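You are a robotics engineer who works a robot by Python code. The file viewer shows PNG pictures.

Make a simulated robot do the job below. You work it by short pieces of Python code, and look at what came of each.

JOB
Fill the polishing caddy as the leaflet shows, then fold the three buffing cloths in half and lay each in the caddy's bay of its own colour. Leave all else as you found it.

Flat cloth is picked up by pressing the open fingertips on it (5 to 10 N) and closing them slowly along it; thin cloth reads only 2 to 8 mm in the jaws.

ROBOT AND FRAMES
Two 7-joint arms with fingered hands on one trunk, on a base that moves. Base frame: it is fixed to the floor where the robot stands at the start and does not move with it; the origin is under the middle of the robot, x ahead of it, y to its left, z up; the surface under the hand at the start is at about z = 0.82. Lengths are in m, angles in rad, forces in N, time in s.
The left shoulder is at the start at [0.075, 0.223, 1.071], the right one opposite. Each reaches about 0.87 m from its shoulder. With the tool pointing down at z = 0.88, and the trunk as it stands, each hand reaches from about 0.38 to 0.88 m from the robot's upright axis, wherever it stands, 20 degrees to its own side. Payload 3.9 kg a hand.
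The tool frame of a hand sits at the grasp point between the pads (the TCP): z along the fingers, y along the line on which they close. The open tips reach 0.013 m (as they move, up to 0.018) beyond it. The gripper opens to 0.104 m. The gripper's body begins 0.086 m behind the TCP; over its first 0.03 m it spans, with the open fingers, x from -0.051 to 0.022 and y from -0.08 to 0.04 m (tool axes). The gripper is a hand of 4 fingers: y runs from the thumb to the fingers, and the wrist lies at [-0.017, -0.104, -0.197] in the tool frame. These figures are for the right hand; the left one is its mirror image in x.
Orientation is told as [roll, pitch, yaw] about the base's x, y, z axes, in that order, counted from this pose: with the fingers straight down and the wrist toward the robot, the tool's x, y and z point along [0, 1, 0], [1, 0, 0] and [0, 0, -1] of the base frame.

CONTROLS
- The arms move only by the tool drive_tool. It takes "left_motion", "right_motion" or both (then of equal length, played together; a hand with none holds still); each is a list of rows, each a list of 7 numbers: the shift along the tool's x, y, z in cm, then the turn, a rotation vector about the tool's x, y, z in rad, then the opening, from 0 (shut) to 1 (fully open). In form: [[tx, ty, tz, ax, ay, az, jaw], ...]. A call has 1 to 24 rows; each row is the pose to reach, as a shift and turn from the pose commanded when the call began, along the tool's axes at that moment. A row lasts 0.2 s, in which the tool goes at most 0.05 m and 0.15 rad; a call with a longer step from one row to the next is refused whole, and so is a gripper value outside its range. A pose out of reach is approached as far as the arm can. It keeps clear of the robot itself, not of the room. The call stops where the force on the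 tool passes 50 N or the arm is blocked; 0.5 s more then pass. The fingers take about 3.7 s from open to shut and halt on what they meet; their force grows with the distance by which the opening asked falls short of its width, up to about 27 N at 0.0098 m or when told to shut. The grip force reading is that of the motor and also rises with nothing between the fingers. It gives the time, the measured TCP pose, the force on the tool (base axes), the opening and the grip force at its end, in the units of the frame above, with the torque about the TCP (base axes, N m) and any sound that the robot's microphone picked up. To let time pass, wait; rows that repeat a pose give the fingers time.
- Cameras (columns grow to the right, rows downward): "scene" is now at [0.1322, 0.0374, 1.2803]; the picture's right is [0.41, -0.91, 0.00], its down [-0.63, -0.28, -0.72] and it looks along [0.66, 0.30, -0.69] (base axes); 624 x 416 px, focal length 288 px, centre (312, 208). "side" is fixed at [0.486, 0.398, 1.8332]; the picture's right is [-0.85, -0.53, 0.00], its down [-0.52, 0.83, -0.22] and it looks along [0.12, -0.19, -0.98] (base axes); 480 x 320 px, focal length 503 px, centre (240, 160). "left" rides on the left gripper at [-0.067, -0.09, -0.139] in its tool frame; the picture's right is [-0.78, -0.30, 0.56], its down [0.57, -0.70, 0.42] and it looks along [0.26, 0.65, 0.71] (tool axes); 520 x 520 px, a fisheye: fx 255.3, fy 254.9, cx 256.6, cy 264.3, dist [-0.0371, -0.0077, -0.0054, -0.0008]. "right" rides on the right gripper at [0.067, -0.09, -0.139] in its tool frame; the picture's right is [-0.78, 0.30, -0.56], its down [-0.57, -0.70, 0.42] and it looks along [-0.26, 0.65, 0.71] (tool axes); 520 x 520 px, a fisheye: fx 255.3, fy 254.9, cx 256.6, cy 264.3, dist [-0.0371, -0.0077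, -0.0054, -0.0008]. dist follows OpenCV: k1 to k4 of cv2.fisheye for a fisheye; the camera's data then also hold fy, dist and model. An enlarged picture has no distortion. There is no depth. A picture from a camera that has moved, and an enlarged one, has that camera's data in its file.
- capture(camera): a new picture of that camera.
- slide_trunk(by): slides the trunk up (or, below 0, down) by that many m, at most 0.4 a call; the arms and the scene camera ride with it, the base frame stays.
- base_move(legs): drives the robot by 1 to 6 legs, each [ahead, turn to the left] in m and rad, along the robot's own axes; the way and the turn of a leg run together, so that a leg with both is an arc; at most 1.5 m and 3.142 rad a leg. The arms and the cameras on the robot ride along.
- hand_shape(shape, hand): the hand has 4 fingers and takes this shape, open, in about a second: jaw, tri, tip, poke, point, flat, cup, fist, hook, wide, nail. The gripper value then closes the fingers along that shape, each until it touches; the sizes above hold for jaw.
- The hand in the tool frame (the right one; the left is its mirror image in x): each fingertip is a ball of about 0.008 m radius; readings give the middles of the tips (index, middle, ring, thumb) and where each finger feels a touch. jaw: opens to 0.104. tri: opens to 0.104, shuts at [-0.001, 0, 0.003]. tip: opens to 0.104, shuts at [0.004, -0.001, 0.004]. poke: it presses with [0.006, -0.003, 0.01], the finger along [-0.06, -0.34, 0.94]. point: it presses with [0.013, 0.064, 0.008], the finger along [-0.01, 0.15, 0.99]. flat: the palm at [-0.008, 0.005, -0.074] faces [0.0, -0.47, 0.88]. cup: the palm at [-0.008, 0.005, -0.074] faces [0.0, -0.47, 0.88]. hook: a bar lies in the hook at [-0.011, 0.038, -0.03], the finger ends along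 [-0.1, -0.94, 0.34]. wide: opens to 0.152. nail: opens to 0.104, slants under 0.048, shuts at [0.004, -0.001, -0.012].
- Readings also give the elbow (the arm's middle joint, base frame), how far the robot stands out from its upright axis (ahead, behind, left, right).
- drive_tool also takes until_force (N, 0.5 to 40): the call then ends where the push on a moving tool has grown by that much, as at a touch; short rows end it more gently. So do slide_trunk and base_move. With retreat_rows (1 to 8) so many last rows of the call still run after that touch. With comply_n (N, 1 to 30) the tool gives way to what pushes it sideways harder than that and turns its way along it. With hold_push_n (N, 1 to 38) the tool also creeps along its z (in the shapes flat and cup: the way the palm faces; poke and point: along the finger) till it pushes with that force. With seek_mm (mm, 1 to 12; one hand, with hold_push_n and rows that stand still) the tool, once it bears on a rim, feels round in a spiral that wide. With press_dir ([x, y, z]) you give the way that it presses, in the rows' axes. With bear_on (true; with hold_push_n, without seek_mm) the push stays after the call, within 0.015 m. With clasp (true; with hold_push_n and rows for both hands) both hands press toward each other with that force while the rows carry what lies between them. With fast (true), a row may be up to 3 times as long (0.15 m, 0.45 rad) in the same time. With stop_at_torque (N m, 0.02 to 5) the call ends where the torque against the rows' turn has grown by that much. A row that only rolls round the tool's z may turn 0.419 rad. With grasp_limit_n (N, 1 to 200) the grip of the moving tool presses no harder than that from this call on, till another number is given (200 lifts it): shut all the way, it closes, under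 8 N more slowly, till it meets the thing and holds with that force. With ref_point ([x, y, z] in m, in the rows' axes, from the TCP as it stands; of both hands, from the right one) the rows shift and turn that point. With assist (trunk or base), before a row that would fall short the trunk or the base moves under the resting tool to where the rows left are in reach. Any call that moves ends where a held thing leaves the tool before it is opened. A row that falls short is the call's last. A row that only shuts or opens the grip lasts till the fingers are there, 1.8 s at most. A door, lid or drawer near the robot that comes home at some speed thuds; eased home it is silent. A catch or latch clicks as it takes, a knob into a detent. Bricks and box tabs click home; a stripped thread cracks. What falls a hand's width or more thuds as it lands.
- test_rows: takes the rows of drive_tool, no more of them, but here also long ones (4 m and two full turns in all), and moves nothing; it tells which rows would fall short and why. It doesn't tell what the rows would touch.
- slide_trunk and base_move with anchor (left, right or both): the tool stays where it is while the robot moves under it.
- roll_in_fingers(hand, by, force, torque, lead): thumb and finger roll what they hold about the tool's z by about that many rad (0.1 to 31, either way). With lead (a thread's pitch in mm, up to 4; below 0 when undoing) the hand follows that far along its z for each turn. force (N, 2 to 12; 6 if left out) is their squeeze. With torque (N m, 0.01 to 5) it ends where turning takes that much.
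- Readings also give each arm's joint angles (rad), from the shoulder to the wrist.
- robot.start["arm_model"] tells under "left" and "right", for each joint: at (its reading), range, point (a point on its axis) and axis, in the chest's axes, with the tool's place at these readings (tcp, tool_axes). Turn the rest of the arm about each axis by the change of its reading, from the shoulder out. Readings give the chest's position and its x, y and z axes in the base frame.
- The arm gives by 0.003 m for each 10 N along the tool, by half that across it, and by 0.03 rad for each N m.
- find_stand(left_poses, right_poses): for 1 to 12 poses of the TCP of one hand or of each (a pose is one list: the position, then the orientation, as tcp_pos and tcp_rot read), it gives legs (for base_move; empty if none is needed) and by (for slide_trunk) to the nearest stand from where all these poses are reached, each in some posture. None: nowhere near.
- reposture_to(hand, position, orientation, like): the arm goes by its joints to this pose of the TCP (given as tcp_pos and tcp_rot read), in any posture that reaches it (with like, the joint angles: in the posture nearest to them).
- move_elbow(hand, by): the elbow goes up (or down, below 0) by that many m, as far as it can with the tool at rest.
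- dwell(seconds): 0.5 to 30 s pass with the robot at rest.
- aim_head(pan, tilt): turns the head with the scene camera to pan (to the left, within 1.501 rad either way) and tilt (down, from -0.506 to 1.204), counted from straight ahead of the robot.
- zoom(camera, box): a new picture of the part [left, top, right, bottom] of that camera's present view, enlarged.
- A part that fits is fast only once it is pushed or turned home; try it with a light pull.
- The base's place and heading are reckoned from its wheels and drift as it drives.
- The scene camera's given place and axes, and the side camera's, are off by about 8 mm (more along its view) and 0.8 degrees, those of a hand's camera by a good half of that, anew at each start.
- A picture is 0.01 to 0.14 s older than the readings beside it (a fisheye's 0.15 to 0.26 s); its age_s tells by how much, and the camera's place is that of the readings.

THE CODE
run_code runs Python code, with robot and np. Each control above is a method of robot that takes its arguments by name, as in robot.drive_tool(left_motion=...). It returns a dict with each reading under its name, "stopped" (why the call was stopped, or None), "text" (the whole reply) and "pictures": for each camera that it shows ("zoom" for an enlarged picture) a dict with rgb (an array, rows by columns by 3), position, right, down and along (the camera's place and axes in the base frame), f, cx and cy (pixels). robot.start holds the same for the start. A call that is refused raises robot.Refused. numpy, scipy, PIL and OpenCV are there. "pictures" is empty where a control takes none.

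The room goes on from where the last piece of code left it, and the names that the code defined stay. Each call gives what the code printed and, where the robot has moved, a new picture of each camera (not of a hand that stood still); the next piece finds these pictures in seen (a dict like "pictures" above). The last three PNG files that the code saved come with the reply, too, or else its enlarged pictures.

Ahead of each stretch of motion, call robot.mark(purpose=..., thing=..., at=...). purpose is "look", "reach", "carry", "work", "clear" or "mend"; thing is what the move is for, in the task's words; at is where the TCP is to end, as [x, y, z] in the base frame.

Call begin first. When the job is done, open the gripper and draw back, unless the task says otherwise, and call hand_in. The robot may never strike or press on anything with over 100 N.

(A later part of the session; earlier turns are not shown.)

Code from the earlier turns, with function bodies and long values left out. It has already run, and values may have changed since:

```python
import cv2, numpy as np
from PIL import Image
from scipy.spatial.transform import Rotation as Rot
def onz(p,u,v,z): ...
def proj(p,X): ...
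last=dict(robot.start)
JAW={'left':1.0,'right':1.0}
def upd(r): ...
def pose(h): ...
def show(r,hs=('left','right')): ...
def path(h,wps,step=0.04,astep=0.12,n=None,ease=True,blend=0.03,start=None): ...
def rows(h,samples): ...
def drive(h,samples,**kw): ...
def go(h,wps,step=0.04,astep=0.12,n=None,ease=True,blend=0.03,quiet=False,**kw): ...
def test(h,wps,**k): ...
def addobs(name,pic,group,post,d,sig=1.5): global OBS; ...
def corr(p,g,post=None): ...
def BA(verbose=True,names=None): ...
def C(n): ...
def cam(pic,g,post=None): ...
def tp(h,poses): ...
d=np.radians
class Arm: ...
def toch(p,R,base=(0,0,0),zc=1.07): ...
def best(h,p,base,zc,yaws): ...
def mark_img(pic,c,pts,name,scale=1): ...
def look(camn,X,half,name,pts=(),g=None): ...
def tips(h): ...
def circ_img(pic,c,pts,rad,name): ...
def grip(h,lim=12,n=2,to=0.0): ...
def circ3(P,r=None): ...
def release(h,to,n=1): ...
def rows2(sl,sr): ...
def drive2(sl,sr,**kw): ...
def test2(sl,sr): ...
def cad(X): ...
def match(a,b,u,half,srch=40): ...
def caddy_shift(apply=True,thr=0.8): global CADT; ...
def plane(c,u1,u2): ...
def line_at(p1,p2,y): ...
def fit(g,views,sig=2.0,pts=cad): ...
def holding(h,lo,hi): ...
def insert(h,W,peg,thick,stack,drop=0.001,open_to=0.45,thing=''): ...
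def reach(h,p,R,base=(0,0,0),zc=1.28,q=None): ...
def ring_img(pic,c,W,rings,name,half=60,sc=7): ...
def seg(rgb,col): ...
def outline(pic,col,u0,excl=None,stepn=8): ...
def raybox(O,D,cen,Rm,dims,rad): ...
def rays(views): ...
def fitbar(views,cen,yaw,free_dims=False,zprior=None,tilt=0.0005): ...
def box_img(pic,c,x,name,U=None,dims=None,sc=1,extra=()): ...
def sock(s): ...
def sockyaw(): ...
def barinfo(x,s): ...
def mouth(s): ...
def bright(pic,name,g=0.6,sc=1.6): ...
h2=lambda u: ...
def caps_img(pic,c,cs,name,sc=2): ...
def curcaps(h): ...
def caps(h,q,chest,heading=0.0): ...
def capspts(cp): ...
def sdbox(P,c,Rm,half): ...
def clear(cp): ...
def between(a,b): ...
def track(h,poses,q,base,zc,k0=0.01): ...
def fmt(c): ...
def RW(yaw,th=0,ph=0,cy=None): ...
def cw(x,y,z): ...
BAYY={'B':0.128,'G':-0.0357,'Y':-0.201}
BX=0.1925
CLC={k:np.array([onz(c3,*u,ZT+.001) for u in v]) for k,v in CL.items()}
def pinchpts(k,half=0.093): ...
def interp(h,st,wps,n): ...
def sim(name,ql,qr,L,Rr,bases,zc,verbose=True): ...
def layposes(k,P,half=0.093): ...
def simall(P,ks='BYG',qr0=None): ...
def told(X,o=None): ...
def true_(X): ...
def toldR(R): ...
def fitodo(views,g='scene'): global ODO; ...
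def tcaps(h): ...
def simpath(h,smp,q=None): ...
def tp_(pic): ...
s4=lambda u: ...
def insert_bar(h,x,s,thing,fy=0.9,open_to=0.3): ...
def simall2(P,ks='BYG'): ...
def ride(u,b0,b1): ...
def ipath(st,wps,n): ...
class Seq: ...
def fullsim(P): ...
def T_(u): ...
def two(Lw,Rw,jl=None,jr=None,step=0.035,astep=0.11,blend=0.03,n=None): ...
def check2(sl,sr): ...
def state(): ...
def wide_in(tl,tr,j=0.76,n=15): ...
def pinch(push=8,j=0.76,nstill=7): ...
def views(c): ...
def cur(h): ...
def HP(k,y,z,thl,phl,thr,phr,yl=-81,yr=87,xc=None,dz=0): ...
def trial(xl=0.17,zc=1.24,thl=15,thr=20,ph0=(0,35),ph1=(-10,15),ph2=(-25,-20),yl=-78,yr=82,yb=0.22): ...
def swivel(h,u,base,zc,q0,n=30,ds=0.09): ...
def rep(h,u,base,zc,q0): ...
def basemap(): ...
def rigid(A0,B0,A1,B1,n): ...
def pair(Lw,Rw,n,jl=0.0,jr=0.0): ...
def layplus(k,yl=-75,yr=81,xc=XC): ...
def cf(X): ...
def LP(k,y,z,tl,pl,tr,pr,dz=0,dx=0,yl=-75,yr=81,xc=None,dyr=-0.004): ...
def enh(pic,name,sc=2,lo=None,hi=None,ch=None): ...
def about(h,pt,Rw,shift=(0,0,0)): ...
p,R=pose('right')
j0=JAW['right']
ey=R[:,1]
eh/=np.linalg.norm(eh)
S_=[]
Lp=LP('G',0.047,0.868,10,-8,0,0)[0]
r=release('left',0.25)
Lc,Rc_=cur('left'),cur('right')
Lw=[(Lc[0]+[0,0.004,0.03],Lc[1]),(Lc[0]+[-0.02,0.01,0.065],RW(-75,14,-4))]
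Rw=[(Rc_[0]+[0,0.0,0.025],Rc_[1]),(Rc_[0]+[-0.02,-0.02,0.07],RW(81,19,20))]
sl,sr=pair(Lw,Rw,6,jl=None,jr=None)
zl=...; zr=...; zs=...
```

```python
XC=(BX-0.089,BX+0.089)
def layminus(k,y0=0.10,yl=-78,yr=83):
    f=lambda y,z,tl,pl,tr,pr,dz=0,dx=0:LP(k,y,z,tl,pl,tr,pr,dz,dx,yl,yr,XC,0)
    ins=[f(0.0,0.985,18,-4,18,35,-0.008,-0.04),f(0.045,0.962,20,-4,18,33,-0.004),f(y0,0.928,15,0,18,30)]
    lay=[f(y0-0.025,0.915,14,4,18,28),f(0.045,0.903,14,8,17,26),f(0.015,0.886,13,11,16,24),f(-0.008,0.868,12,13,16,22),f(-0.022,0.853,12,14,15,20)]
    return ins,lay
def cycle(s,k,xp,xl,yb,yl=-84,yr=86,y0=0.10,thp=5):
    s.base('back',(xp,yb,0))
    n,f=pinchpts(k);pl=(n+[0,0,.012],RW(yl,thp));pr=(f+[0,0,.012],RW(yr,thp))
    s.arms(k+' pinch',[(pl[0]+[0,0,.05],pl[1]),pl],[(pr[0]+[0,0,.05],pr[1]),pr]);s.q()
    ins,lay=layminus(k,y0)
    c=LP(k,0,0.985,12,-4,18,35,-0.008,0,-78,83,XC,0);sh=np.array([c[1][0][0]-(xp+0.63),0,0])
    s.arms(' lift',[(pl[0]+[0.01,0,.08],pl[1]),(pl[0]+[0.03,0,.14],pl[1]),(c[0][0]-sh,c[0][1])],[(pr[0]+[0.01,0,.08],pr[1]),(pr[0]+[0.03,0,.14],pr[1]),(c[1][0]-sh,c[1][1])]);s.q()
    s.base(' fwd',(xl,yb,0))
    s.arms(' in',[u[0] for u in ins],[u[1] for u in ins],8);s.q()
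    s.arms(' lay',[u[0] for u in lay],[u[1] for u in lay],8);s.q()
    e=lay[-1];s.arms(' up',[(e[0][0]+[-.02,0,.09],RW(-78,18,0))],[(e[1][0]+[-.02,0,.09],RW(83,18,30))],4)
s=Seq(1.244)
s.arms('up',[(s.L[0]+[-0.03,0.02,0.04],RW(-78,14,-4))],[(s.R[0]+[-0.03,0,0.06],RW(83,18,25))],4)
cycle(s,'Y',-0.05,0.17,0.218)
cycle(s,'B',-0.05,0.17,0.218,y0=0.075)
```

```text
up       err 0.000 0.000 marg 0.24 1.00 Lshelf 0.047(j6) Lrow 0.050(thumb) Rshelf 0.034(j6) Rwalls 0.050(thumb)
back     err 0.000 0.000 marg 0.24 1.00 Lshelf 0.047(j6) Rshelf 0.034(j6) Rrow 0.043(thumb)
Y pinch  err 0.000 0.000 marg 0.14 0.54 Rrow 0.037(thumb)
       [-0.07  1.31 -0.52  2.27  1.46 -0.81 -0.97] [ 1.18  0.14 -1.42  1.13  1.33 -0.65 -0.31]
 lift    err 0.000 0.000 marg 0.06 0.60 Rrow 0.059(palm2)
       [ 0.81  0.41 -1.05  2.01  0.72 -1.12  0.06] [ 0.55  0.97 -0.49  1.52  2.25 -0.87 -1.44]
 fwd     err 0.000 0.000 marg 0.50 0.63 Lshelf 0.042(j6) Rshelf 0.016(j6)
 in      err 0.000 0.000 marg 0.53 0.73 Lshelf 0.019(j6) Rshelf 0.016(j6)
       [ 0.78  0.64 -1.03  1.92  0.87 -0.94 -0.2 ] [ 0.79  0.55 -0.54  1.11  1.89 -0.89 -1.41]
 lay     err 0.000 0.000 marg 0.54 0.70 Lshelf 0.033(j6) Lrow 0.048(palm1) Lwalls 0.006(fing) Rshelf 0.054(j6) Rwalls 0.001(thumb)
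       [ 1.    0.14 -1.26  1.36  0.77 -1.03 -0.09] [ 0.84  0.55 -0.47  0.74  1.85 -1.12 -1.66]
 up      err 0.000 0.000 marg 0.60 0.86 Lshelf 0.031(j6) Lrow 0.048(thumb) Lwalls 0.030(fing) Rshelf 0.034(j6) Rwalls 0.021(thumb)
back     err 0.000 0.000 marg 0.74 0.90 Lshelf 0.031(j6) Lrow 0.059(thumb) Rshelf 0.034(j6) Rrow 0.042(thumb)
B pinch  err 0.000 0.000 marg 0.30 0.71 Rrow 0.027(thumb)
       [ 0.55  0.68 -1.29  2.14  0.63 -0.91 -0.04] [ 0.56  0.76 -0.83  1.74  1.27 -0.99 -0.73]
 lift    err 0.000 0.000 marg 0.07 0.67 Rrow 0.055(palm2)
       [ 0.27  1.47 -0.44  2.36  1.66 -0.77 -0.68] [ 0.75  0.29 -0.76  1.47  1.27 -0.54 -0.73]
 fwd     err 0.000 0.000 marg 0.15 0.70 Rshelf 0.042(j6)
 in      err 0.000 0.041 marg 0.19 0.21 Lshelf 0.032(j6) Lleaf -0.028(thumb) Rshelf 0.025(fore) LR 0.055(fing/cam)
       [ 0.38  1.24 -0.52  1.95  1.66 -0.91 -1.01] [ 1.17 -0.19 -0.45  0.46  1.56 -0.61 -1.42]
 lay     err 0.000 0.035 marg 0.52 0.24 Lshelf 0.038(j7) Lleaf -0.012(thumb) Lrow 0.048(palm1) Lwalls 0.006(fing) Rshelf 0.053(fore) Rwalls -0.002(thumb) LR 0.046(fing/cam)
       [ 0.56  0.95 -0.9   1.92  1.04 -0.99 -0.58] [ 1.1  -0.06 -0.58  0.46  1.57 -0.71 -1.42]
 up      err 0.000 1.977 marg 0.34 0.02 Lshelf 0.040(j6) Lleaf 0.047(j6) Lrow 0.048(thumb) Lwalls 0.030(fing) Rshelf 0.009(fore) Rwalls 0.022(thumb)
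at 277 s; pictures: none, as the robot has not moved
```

```python
def arc(b,ahead,turn):
    if abs(turn)<1e-6: dx,dy=ahead,0
    else: r_=ahead/turn;dx,dy=r_*np.sin(turn),r_*(1-np.cos(turn))
    c,s_=np.cos(b[2]),np.sin(b[2]);return (b[0]+c*dx-s_*dy,b[1]+s_*dx+c*dy,b[2]+turn)
def layplus(k,y0=-0.10,yl=-76,yr=83,phl=(0,0),thl=(14,12)):
    f=lambda y,z,tl,pl,tr,pr,dz=0,dx=0:LP(k,y,z,tl,pl,tr,pr,dz,dx,yl,yr,XC,0)
    ins=[f(-0.05,0.985,18,0,18,35,-0.008,-0.04),f(-0.075,0.962,20,0,18,32,-0.004),f(y0,0.928,thl[0],phl[0],18,26)]
    lay=[f(y0+0.025,0.915,thl[0],phl[0],18,23),f(-0.045,0.903,thl[0],phl[0],17,19),f(-0.015,0.886,thl[1],phl[1],16,13),f(0.008,0.868,thl[1],phl[1],16,8),f(0.022,0.853,thl[1],phl[1],15,4)]
    return ins,lay
def cycle(s,k,leg0,leg1,il,ey,far=0.63,yl=-84,yr=86,thp=5):
    s.base('back',arc(s.b,*leg0));print('    base',np.round(s.b,3))
    n,f=pinchpts(k);pl=(n+[0,0,.012],RW(yl,thp));pr=(f+[0,0,.012],RW(yr,thp))
    s.arms(k+' pinch',[(pl[0]+[0,0,.05],pl[1]),pl],[(pr[0]+[0,0,.05],pr[1]),pr]);s.q()
    ins,lay=il;b1=arc(s.b,*leg1)
    c=LP(k,ey,0.988,12,-2,18,35,-0.008,0,-78,83,XC,0);sh=np.array([c[1][0][0]-far,0,0])
    cl=ride((c[0][0]-sh,c[0][1]),b1,s.b);cr=ride((c[1][0]-sh,c[1][1]),b1,s.b);print('    carry',cl[0],cr[0])
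    s.arms(' lift',[(pl[0]+[0.01,0,.08],pl[1]),(pl[0]+[0.03,0,.14],pl[1]),cl],[(pr[0]+[0.01,0,.08],pr[1]),(pr[0]+[0.03,0,.14],pr[1]),cr]);s.q()
    s.base(' fwd',b1);print('    base',np.round(s.b,3))
    s.arms(' in',[u[0] for u in ins],[u[1] for u in ins],8);s.q()
    s.arms(' lay',[u[0] for u in lay],[u[1] for u in lay],8);s.q()
    e=lay[-1];s.arms(' up',[(e[0][0]+[-.02,0,.09],RW(-78,18,0))],[(e[1][0]+[-.02,0,.09],RW(83,18,30))],4)
s=Seq(1.244)
s.arms('up',[(s.L[0]+[-0.03,0.02,0.04],RW(-78,14,-4))],[(s.R[0]+[-0.03,0,0.06],RW(83,18,25))],4)
cycle(s,'Y',(-0.24,0.22),(0.24,-0.12),layminus('Y'),0.06,far=0.82)
cycle(s,'B',(-0.25,-0.0),(0.25,0.22),layplus('B'),-0.05,far=0.82)
```

```text
up       err 0.000 0.000 marg 0.24 1.00 Lshelf 0.047(j6) Lrow 0.050(thumb) Rshelf 0.034(j6) Rwalls 0.050(thumb)
back     err 0.000 0.000 marg 0.24 1.00 Lshelf 0.047(j6) Rshelf 0.034(j6) Rrow 0.043(thumb)
    base [-0.061  0.196  0.201]
Y pinch  err 0.000 0.000 marg 0.25 0.78 Rrow 0.044(thumb)
       [ 0.29  1.1  -0.73  2.1   1.48 -1.   -1.04] [ 1.11  0.38 -1.4   1.29  1.2  -0.63 -0.12]
    carry [0.4145 0.143  0.988 ] [0.592  0.1565 0.98  ]
 lift    err 0.000 0.000 marg 0.26 0.63 Rrow 0.055(palm2)
       [ 0.86  0.46 -1.04  2.02  0.84 -1.12 -0.03] [ 0.52  1.01 -0.5   1.59  2.24 -0.75 -1.38]
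 fwd     err 0.000 0.000 marg 0.50 0.64 Lshelf 0.025(j6) Rshelf 0.014(j6)
    base [0.176 0.23  0.081]
 in      err 0.000 0.000 marg 0.55 0.70 Lshelf 0.020(j6) Rshelf 0.014(j6)
       [ 0.86  0.53 -1.1   1.84  0.88 -0.93 -0.2 ] [ 0.66  0.69 -0.48  1.26  1.92 -0.86 -1.37]
 lay     err 0.000 0.000 marg 0.41 0.91 Lshelf 0.033(j6) Lrow 0.048(palm1) Lwalls 0.006(fing) Rshelf 0.055(j6) Rwalls 0.001(thumb)
       [ 1.07  0.01 -1.32  1.24  0.82 -0.99 -0.11] [ 0.68  0.7  -0.42  0.94  1.88 -1.1  -1.6 ]
 up      err 0.000 0.000 marg 0.48 0.87 Lshelf 0.031(j6) Lrow 0.048(thumb) Lwalls 0.030(fing) Rshelf 0.034(j6) Rwalls 0.021(thumb)
back     err 0.000 0.000 marg 0.63 0.88 Lshelf 0.031(j6) Lrow 0.059(thumb) Rshelf 0.034(j6) Rrow 0.052(thumb)
    base [-0.073  0.21   0.081]
B pinch  err 0.000 0.000 marg 0.40 0.72 Rrow 0.032(thumb)
       [ 0.69  0.63 -1.34  2.05  0.76 -0.86 -0.1 ] [ 0.53  0.79 -0.77  1.71  1.28 -0.98 -0.74]
    carry [0.4038 0.187  0.988 ] [0.5756 0.1405 0.98  ]
 lift    err 0.000 0.000 marg 0.31 0.67 Rrow 0.055(palm2)
       [ 0.92  0.79 -1.01  2.08  1.31 -0.97 -0.44] [ 0.35  0.78 -0.39  1.83  1.47 -0.57 -0.79]
 fwd     err 0.000 0.000 marg 0.43 0.69 Lshelf 0.041(j6) Rshelf 0.036(j6)
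    base [0.172 0.257 0.301]
 in      err 0.000 0.000 marg 0.44 0.75 Lshelf 0.025(j6) Rshelf 0.035(j6)
       [ 0.97  0.51 -1.14  1.75  1.16 -0.88 -0.46] [ 0.48  0.75 -0.39  1.5   1.59 -0.72 -1.04]
 lay     err 0.000 0.000 marg 0.77 0.84 Lshelf 0.042(j6) Lleaf -0.018(j7) Lrow 0.048(thumb) Lwalls 0.013(fing) Rshelf 0.057(j6) Rwalls 0.012(thumb) LR 0.058(palm2/cam)
       [ 0.86  0.67 -1.09  1.61  1.42 -0.83 -0.86] [ 0.86  0.43 -0.79  1.07  1.13 -0.75 -0.69]
 up      err 0.000 0.000 marg 0.60 0.89 Lshelf 0.042(j6) Lleaf -0.006(flange) Lrow 0.047(thumb) Lwalls 0.036(fing) Rshelf 0.058(j6) Rwalls 0.030(thumb)
at 277 s; pictures: none, as the robot has not moved
```

```python
Lc,Rc_=cur('left'),cur('right')
Lw=[(Lc[0]+[-0.02,0.015,0.045],RW(-82,14,-4))];Rw=[(Rc_[0]+[-0.025,0.015,0.068],RW(83,18,22))]
sl,sr=pair(Lw,Rw,5,jl=0.76,jr=0.76)
if check2(sl,sr):
    robot.mark(purpose='clear',thing='green buffing cloth',at=list(np.round(sr[-1][0],3)))
    r=drive2(sl,sr);state()
    if not r['stopped']:
        s=Seq(last['chest position'][2]);s.base('back',arc(s.b,-0.24,0.22),8);print(s.b,s.L[0],s.R[0])
        robot.mark(purpose='reach',thing='yellow buffing cloth',at=list(np.round(told(s.R[0]),3)))
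        r=upd(robot.base_move(legs=[[-0.24,0.22]]));show(r);print(r['robot x, y, heading'])
```

```text
model    err 0.000 0.000 marg 0.29 1.00 Lshelf 0.030(j6) Lrow 0.051(thumb) Rshelf 0.025(j6) Rwalls 0.045(thumb)
      [ 0.45  1.05 -0.68  2.23  1.25 -0.92 -0.53] [ 0.98  0.74 -1.06  1.52  1.75 -0.49 -0.89]
5 every row is in reach
t 278.0 stopped: None
  left pos [0.6766, 0.2911, 0.9532] rot [0.234, -0.107, -1.485] F [-0.1, 0.5, 0.1] T [-0.03, -0.01, -0.03] gap 0.0824 gf 0.0
  right pos [0.8412, 0.2259, 0.9517] rot [-0.269, -0.419, 1.393] F [-0.2, 1.1, -0.3] T [-0.05, -0.06, -0.07] gap 0.0781 gf 0.0
L [0.456, 1.059, -0.684, 2.232, 1.246, -0.911, -0.531] shelf 0.030(j6) 
R [0.981, 0.744, -1.063, 1.525, 1.744, -0.489, -0.883] shelf 0.026(j6) (np.float64(0.1), 'palm2', 'palm1') [0.1853, 0.2175, 1.2443]
back     err 0.000 0.000 marg 0.29 1.01 Lshelf 0.030(j6) Rshelf 0.025(j6) Rrow 0.053(thumb)
(np.float64(-0.06137650402876667), np.float64(0.19603232951568111), np.float64(0.2008915593315842)) [0.4043 0.3777 0.9532] [0.5793 0.3511 0.9517]
t 279.9 stopped: None
  left pos [0.4082, 0.3745, 0.9522] rot [0.233, -0.105, -1.271] F [-0.2, 0.3, 0.2] T [0.01, -0.01, -0.02] gap 0.0824 gf 0.1
  right pos [0.5831, 0.3455, 0.95] rot [-0.265, -0.419, 1.604] F [0.2, 1.1, -0.1] T [-0.07, -0.01, 0.0] gap 0.0781 gf 0.1
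[-0.0591, 0.1969, 0.188]
at 280 s; pictures: scene, right, left, side
```

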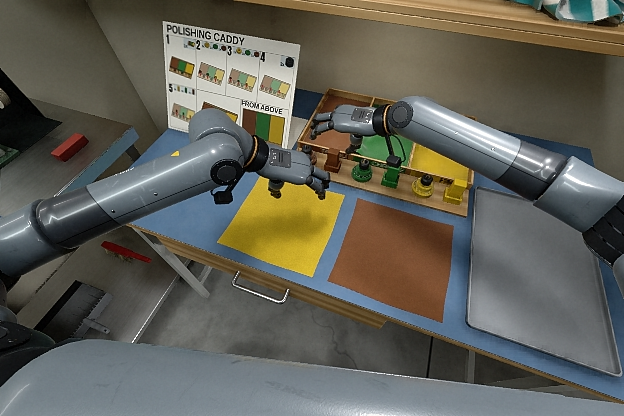

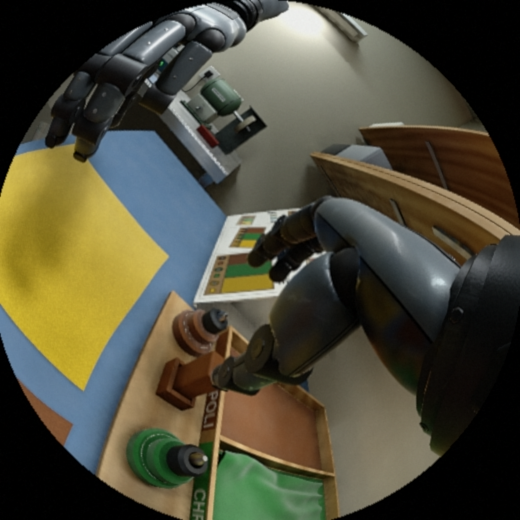

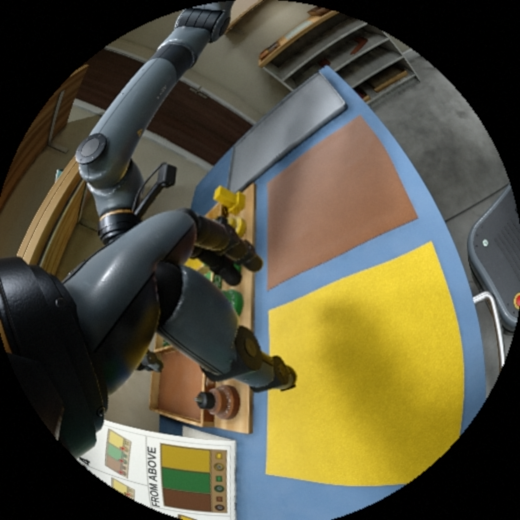

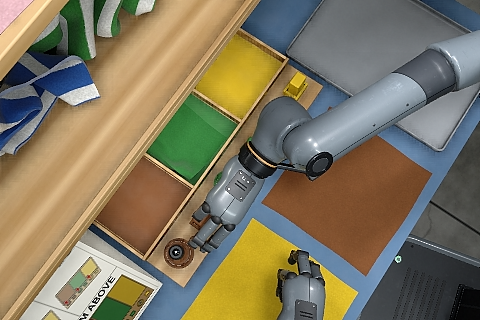

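```python
zs=robot.zoom(camera='scene',box=[205,130,490,320])['pictures']['zoom']
pts=[told(cad(k)) for k in('PY','PG','plNR')]+[told(c) for c in CLC['Y']]+[told(c) for c in CLC['B']]
mark_img(zs,cam(zs,'scene'),pts,'c.png');Image.open('c.png').resize((1248,832),Image.BICUBIC).save('c.png')
print([np.round(2*proj(cam(zs,'scene'),p),1).tolist() for p in pts])
pl_=seen['left'];pr_=seen['right']
for nm,pic,g in(('a.png',pl_,'left'),('b.png',pr_,'right')):
    c=cam(pic,g);mark_img(pic,c,pts,nm);Image.open(nm).resize((1040,1040),Image.BICUBIC).save(nm);print(g,[np.round(2*proj(c,p),1).tolist() for p in pts[3:7]])
print(CLC['Y'])
```

```text
[[977.7, 196.4], [697.8, 128.7], [1144.8, 378.0], [248.5, 183.6], [608.8, 286.5], [469.0, 647.4], [48.8, 499.0], [662.5, 301.2], [1082.7, 421.6], [1038.4, 843.6], [536.9, 664.4]]
left [[535.5, 950.1], [539.5, 625.0], [865.3, 484.3], [908.5, 945.0]]
right [[340.3, 505.2], [172.0, 768.2], [-65.3, 369.8], [155.2, 282.4]]
[[0.5405 0.5453 0.8195]
 [0.5266 0.2961 0.8195]
 [0.2774 0.3088 0.8195]
 [0.2904 0.5591 0.8195]]
at 280 s; pictures: c.png, a.png, b.png
```

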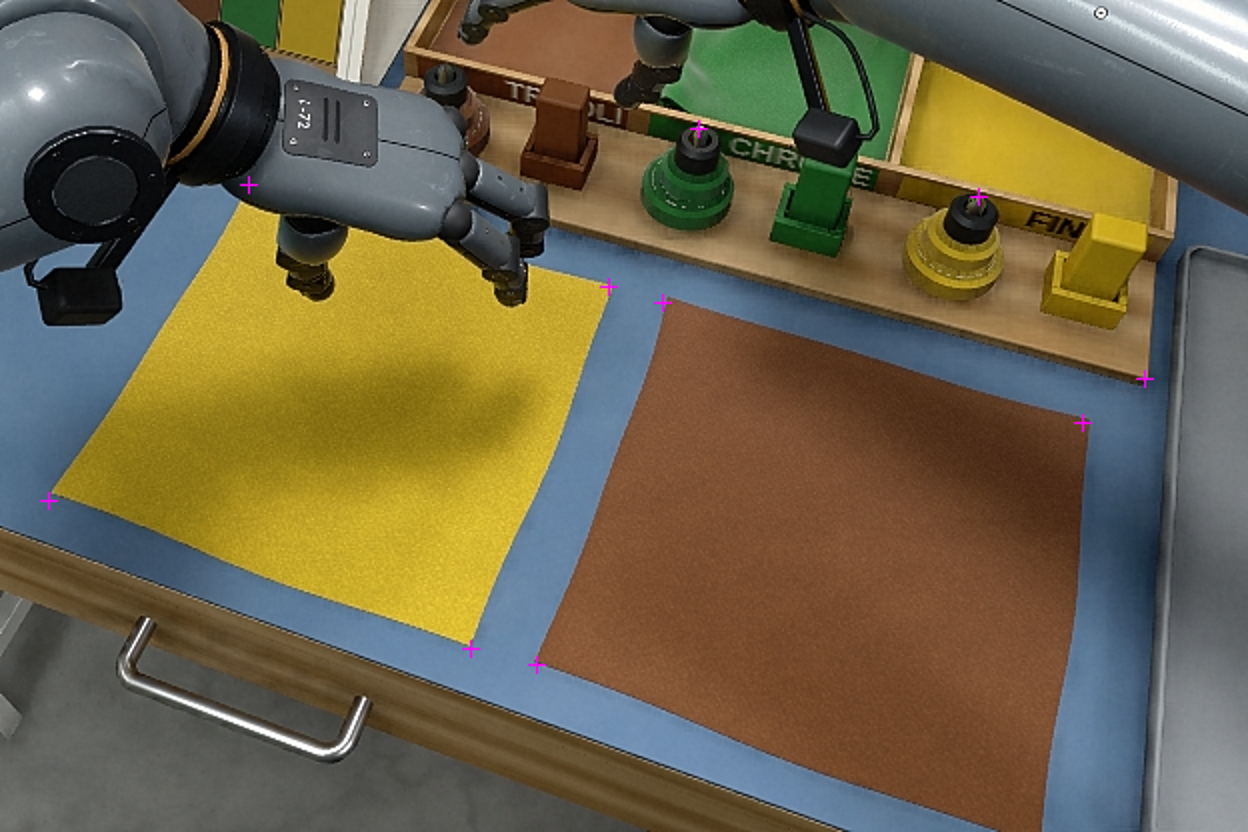

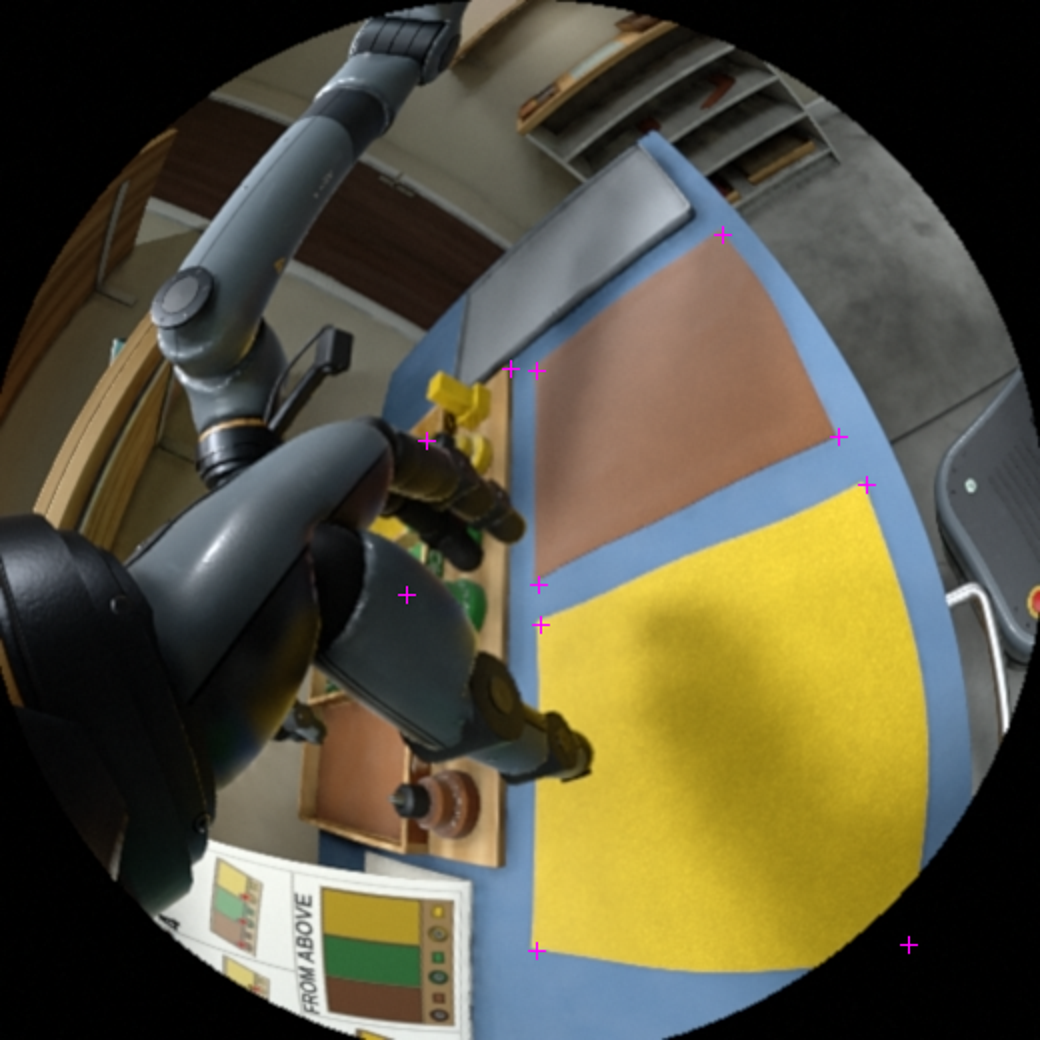

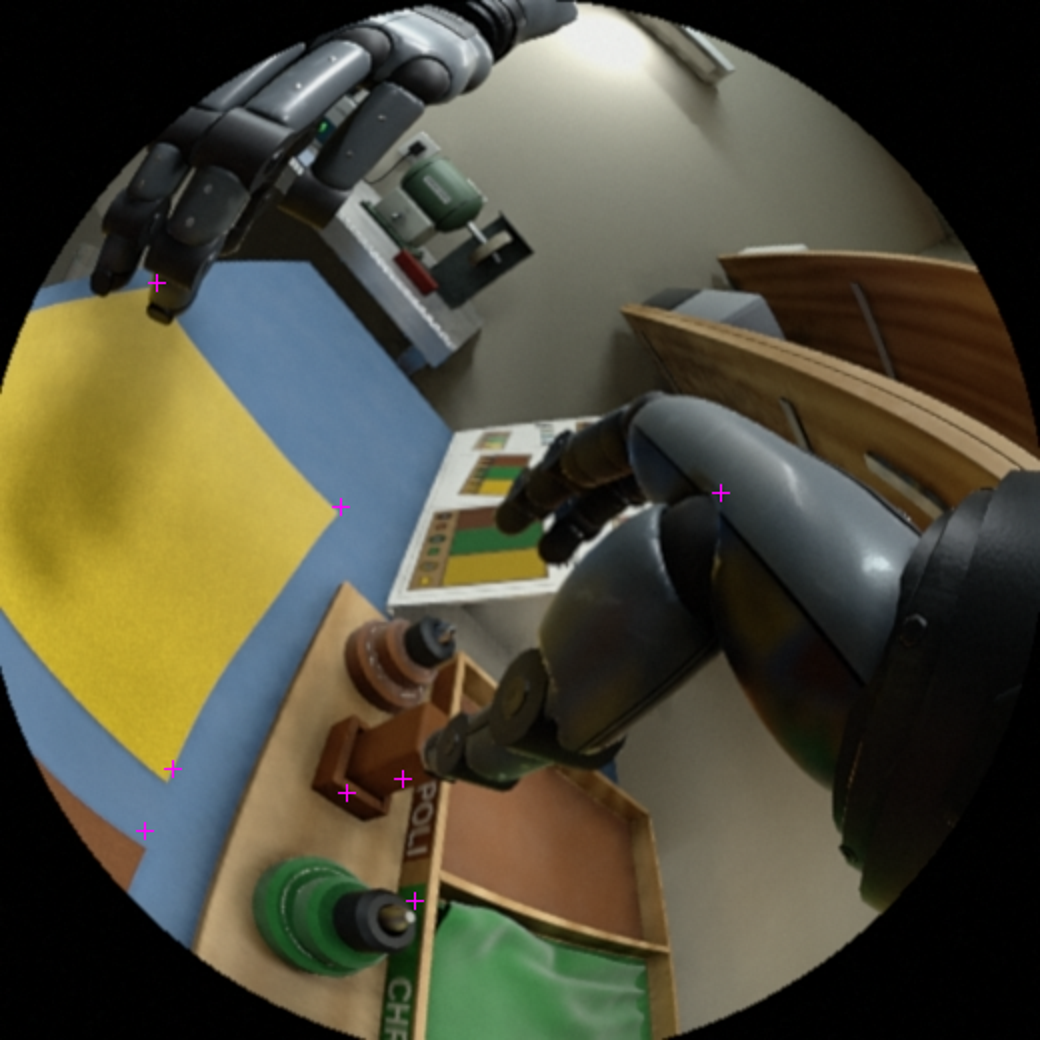

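```python
Lc_=cam(pl_,'left');Rcm=cam(pr_,'right');Sc=cam(zs,'scene')
for nm,c,uv,i in(('L FL',Lc_,(532,948),0),('L FR',Lc_,(537,619),1),('L NR',Lc_,(864,482),2),('R FL',Rcm,(339,511),0),('R FR',Rcm,(168,782),1),('S FR',Sc,(612,284),1),('S NR',Sc,(471,644),2),('S NL',Sc,(52,493),3)):
    print(nm,np.round(onz(c,uv[0]/2,uv[1]/2,0.8195)-told(CLC['Y'][i]),4))
n_,f_=pinchpts('Y');ang=np.degrees(np.arctan2(*(f_-n_)[[1,0]]));print(n_,f_,ang)
YL,YR,THP=-86,87,4
RLp=RW(YL,THP,0,cy=d(ang));RRp=RW(YR,THP,0,cy=d(ang))
oL=np.array([0.002,-0.001,0]);oR=np.array([0.0,-0.005,0])
tl=n_*[1,1,0]+oL+[0,0,0.862];tr=f_*[1,1,0]+oR+[0,0,0.862]
Lc,Rc_=cur('left'),cur('right')
mid=lambda A,B,a:A@Rot.from_rotvec(Rot.from_matrix(A.T@B).as_rotvec()*a).as_matrix()
Lw=[(tl+[0.015,-0.008,0.05],mid(Lc[1],RLp,0.8)),(tl,RLp)];Rw=[(tr+[0.012,-0.008,0.06],mid(Rc_[1],RRp,0.8)),(tr,RRp)]
sl,sr=pair(Lw,Rw,9,jl=0.76,jr=0.76)
if check2(sl,sr):
    robot.mark(purpose='reach',thing='yellow buffing cloth',at=list(np.round(told(tr*[1,1,0]+[0,0,0.832]),3)))
    drive2(sl,sr);state()
```

```text
L FL [ 0.0034 -0.0012 -0.    ]
L FR [ 0.0024 -0.0058 -0.    ]
L NR [ 0.0001 -0.0016 -0.    ]
R FL [ 0.0015 -0.0072 -0.    ]
R FR [ 0.0007 -0.007  -0.    ]
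S FR [ 0.0025 -0.0015 -0.    ]
S NR [ 0.002  -0.0004 -0.    ]
S NL [ 0.0039  0.0001 -0.    ]
[0.3159 0.4323 0.8195] [0.5016 0.4224 0.8195] -3.0482463231023895
model    err 0.000 0.000 marg 0.28 0.84 Rrow 0.054(thumb)
      [ 0.34  1.15 -0.71  2.14  1.57 -1.05 -1.03] [ 1.18  0.44 -1.42  1.36  1.28 -0.65 -0.11]
9 every row is in reach
t 282.2 stopped: None
  left pos [0.3228, 0.4304, 0.8625] rot [0.066, -0.004, -1.56] F [-0.2, 0.0, 0.2] T [0.04, -0.04, 0.01] gap 0.0824 gf 0.0
  right pos [0.5067, 0.4157, 0.8625] rot [-0.073, -0.005, 1.457] F [0.5, 0.2, 0.4] T [-0.05, 0.05, 0.03] gap 0.0781 gf 0.0
L [0.349, 1.155, -0.716, 2.14, 1.567, -1.047, -1.026]  
R [1.175, 0.44, -1.414, 1.37, 1.269, -0.651, -0.105] row 0.057(palm2) (np.float64(0.081), 'palm2', 'cam') [-0.058, 0.1983, 1.2444]
at 282 s; pictures: scene, right, left, side
```

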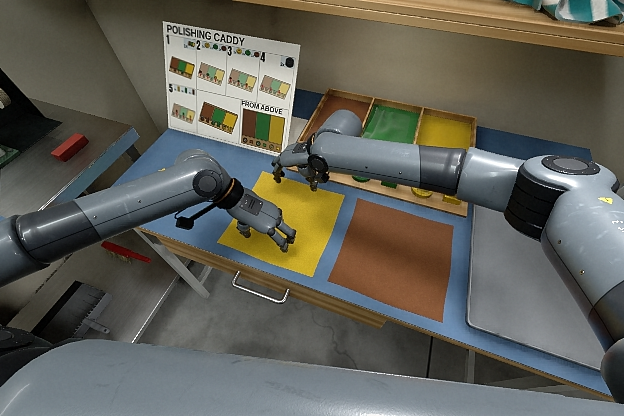

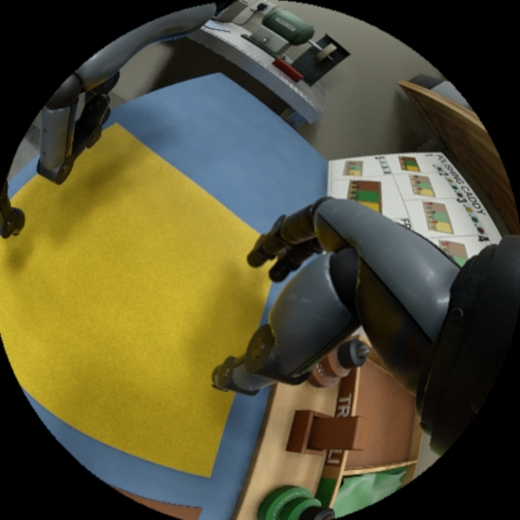

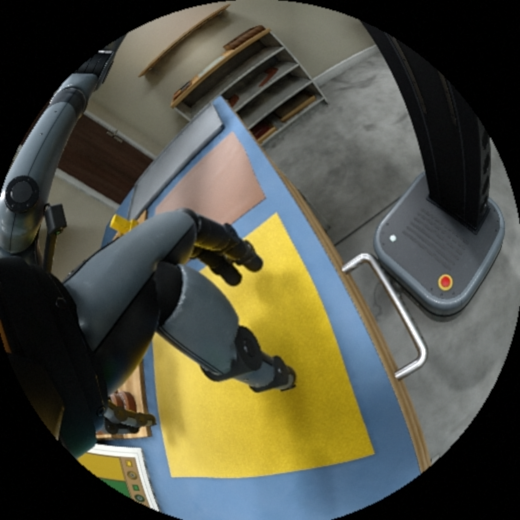

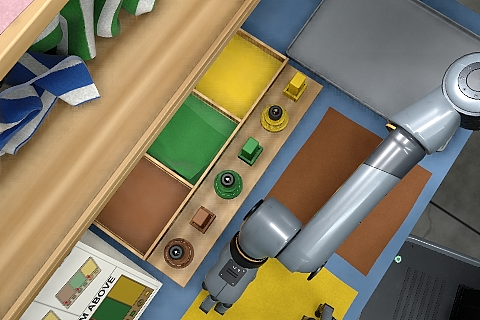

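```python
def corner(pic,uv,col,rad=14):
    """corner of a plain cloth: the mask's extreme point near uv, from two fitted edges"""
    im=pic['rgb'].astype(np.float32);u,v=int(uv[0]),int(uv[1])
    g=(im[...,0]-im[...,2]).astype(np.float32)
    c=cv2.cornerSubPix(g,np.array([[uv]],np.float32),(6,6),(-1,-1),(3,40,0.01));return c[0,0]
def cofs(h,pic,L,k):
    c=cam(pic,h);o=[]
    for i,uv in L:
        q=corner(pic,uv,k);X=onz(c,*q,0.8200);print(h,'FL FR NR NL'.split()[i],np.round(q,1),np.round(X-told(CLC[k][i]),4))
cofs('left',seen['left'],[(2,(277,212)),(3,(375,454)),(0,(171,477))],'Y')
cofs('right',seen['right'],[(1,(211,478)),(3,(117,123))],'Y')
print(told(n_),told(f_));print([np.round(t,4) for t in tips('left')],[np.round(t,4) for t in tips('right')])
zs=robot.zoom(camera='scene',box=[345,95,435,155])['pictures']['zoom'];enh(zs,'c.png',1.8)
zd=robot.zoom(camera='side',box=[135,85,270,190])['pictures']['zoom'];enh(zd,'b.png',2.2)
```

```text
left NR [276.1 212.1] [ 0.001  -0.0072  0.0005]
left NL [374.1 453.2] [ 0.0041 -0.0003  0.0005]
left FL [171.2 476.7] [ 0.0055 -0.0021  0.0005]
right FR [209.4 477.1] [ 0.0002 -0.0057  0.0005]
right NL [116.2 122.2] [ 0.0052 -0.0011  0.0005]
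[0.3221 0.432  0.8195] [0.5078 0.421  0.8195]
[array([0.3131, 0.3836, 0.8578]), array([0.3346, 0.3824, 0.8595]), array([0.3493, 0.4379, 0.9182]), array([0.3226, 0.4792, 0.8591])] [array([0.5008, 0.4635, 0.8575]), array([0.5226, 0.4612, 0.8596]), array([0.5318, 0.4061, 0.9184]), array([0.5022, 0.3668, 0.8591])]
at 282 s; pictures: c.png, b.png
```

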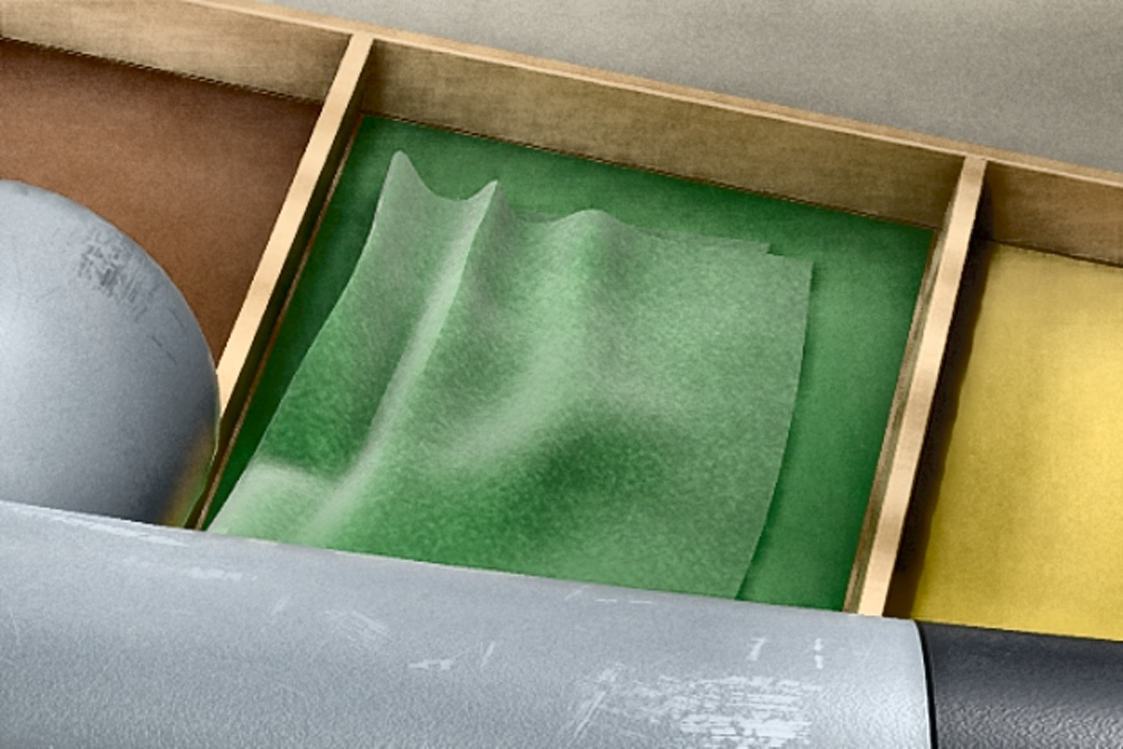

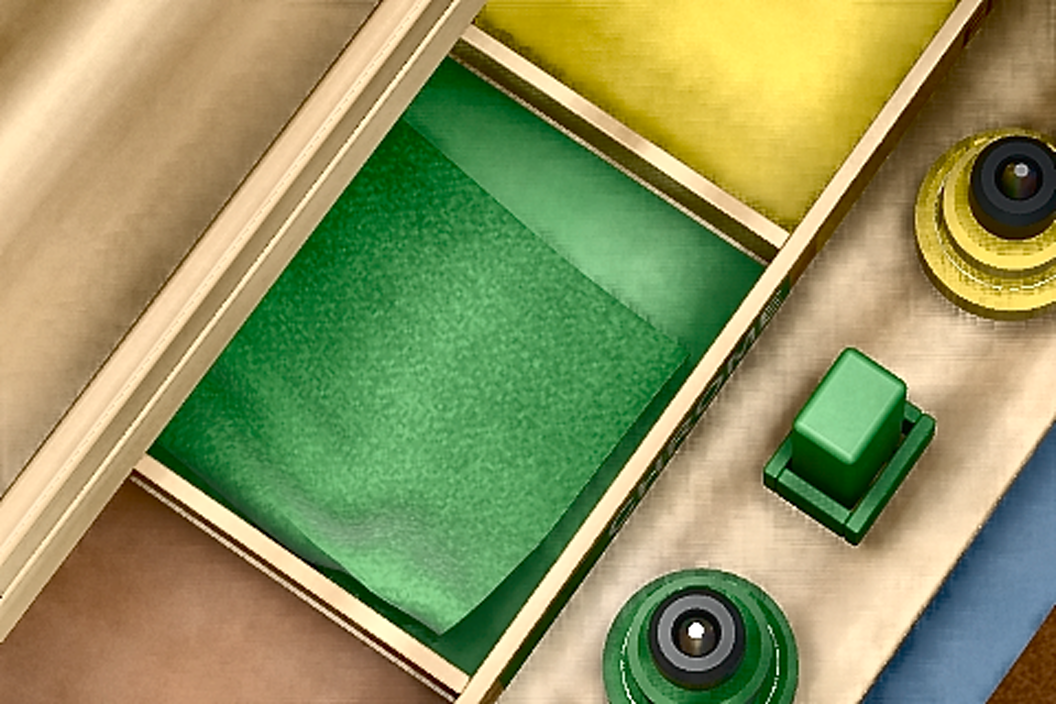

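```python
pl,Rl=pose('left');pr,Rr_=pose('right')
tl_=np.array([pl[0],0.4293,0.838]);tr_=np.array([pr[0],0.4160,0.838])
sl=path('left',[(tl_,toldR(RLp),0.76)],n=3);sr=path('right',[(tr_,toldR(RRp),0.76)],n=3)
robot.mark(purpose='reach',thing='yellow buffing cloth',at=[round(tr_[0],3),round(tr_[1],3),0.831])
drive2(sl,sr)
rw=[[0,0,0,0,0,0,0.76]]*6
r=upd(robot.drive_tool(left_motion=rw,right_motion=rw,hold_push_n=8));show(r)
for h in('left','right'):print(h,r[h+'_fingertips'],r.get(h+'_touch'),r.get(h+'_mean force'))
```

```text
t 283.3 stopped: None
  left pos [0.3227, 0.4297, 0.8382] rot [0.077, -0.008, -1.56] F [-0.2, 0.1, 0.1] T [0.02, -0.02, -0.01] gap 0.0824 gf 0.3
  right pos [0.5063, 0.4162, 0.8386] rot [-0.074, -0.003, 1.466] F [0.2, 0.0, 0.5] T [-0.03, 0.01, 0.01] gap 0.0781 gf 0.1
t 285.0 stopped: None
  left pos [0.3229, 0.4288, 0.8307] rot [0.08, -0.009, -1.561] F [-0.8, 0.3, 7.9] T [0.03, 0.01, -0.01] gap 0.0734 gf 1.8
  right pos [0.5068, 0.4167, 0.8286] rot [-0.07, 0.0, 1.464] F [0.3, 0.4, 9.0] T [-0.21, 0.06, -0.02] gap 0.0814 gf 3.0
left [[-0.011, 0.0456, 0.0044], [0.0107, 0.0414, 0.0041], [0.0305, -0.0067, -0.0598], [-0.0008, -0.0444, 0.0027]] [None, None, None, [-0.0045, -0.0515, 0.0125]] [-0.64, 1.07, 4.69]
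right [[0.0116, 0.0468, 0.0044], [-0.0109, 0.0477, 0.0043], [-0.03, -0.0064, -0.0539], [-0.0008, -0.0491, 0.0032]] None [0.24, 0.14, 4.25]
at 285 s; pictures: scene, right, left, side
```

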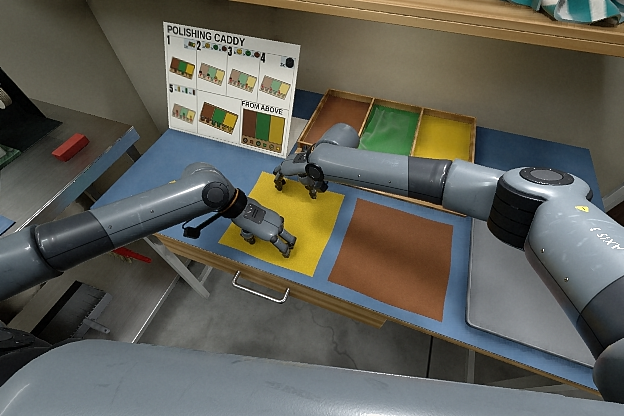

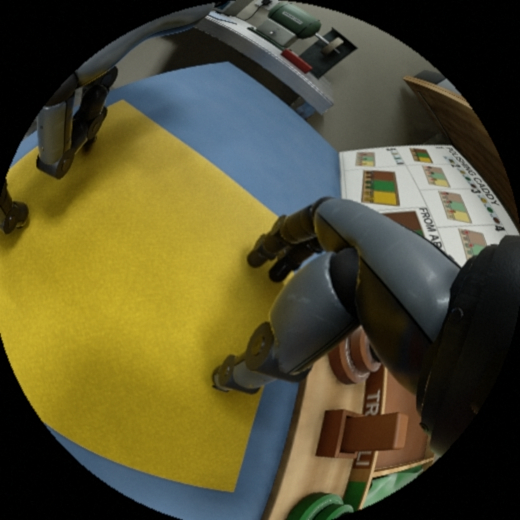

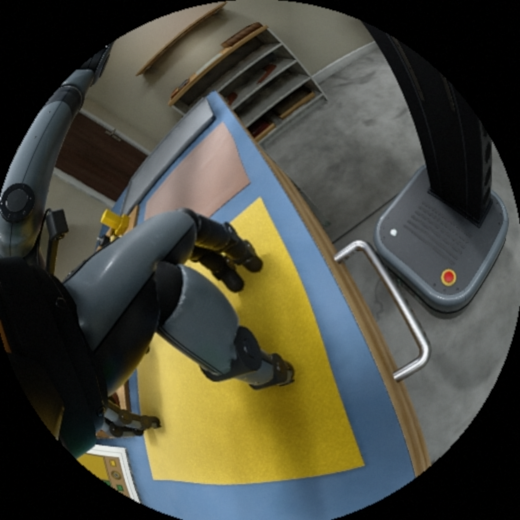

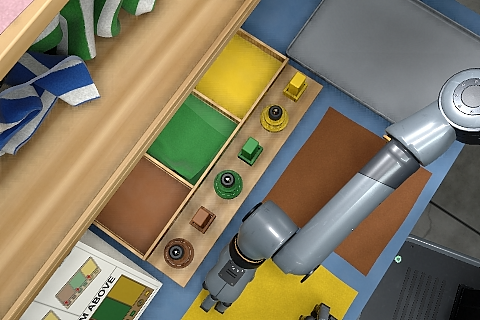

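```python
print(last['t'], JAW)
r=robot.capture(camera='scene');print(r['text'][:1500])
show(last)
z=views(told([0.41,0.427,0.83]))
```

```text
285.0 {'left': np.float64(0.76), 'right': np.float64(0.76)}
taken
t 285.0 stopped: None
  left pos [0.3229, 0.4288, 0.8307] rot [0.08, -0.009, -1.561] F [-0.8, 0.3, 7.9] T [0.03, 0.01, -0.01] gap 0.0734 gf 1.8
  right pos [0.5068, 0.4167, 0.8286] rot [-0.07, 0.0, 1.464] F [0.3, 0.4, 9.0] T [-0.21, 0.06, -0.02] gap 0.0814 gf 3.0
at 285 s; pictures: a.png, b.png, c.png
```

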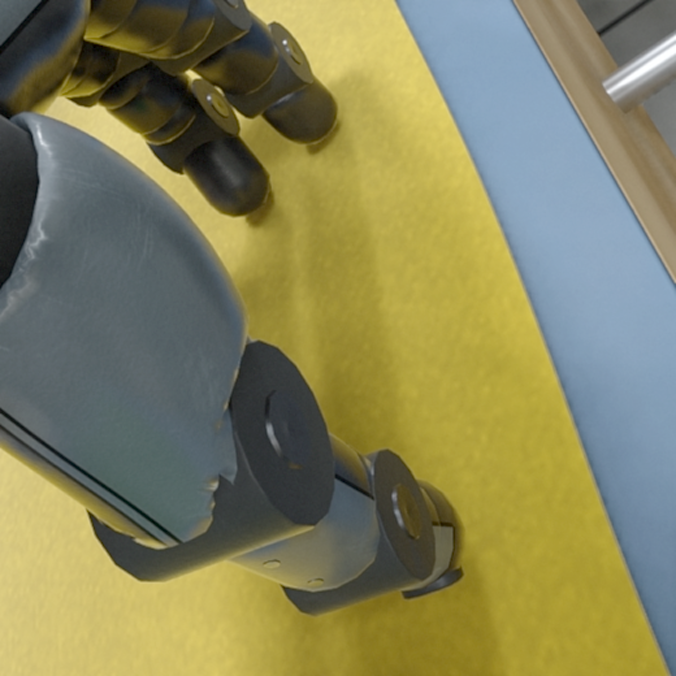

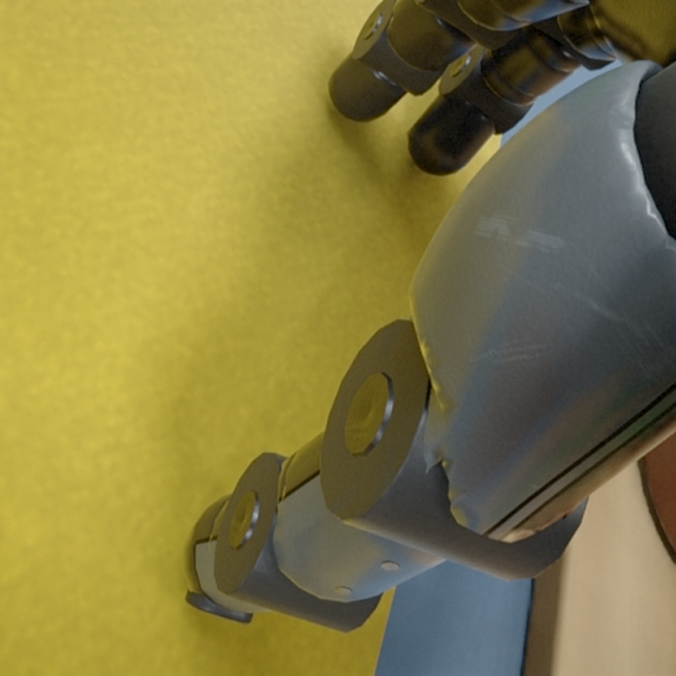

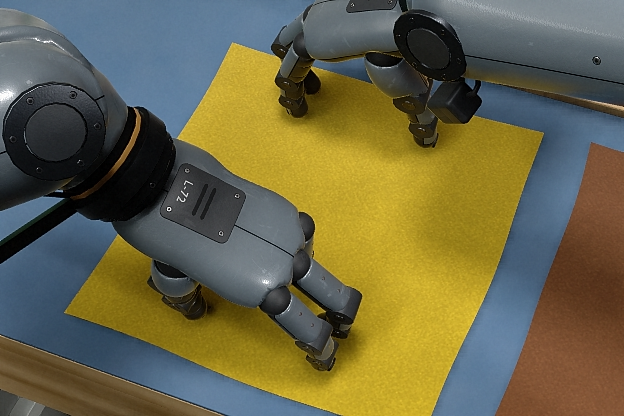

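```python
robot.mark(purpose='work',thing='yellow buffing cloth (pinch the centre line)',at=[0.507,0.417,0.829])
rw=[[0,0,0,0,0,0,0.0]]*3
r=upd(robot.drive_tool(left_motion=rw,right_motion=rw));JAW['left']=JAW['right']=0.0;show(r)
for h in('left','right'):print(h,r[h+'_fingertips'],r.get(h+'_touch'),r.get(h+'_mean force'))
z=views(told([0.41,0.427,0.83]))
```

```text
t 286.3 stopped: None
  left pos [0.3232, 0.4279, 0.8307] rot [0.081, -0.016, -1.56] F [-0.2, -2.2, 7.9] T [-0.15, 0.02, 0.0] gap 0.0144 gf 26.9
  right pos [0.5059, 0.4192, 0.8281] rot [-0.068, -0.01, 1.466] F [0.9, 4.0, 6.9] T [0.1, 0.09, 0.0] gap 0.0148 gf 26.8
left [[-0.0081, 0.0137, 0.0029], [0.0115, 0.0085, 0.0015], [0.0295, -0.0043, -0.0643], [-0.0027, -0.0017, -0.0028]] None [-0.42, -1.72, 7.09]
right [[0.0081, 0.0126, 0.0011], [-0.011, 0.0059, -0.0013], [-0.0297, -0.006, -0.0642], [0.0018, 0.0023, -0.0045]] [[0.0118, 0.0131, 0.0101], None, None, None] [0.28, 1.51, 8.04]
at 287 s; pictures: scene, right, left, side, a.png, b.png, c.png
```

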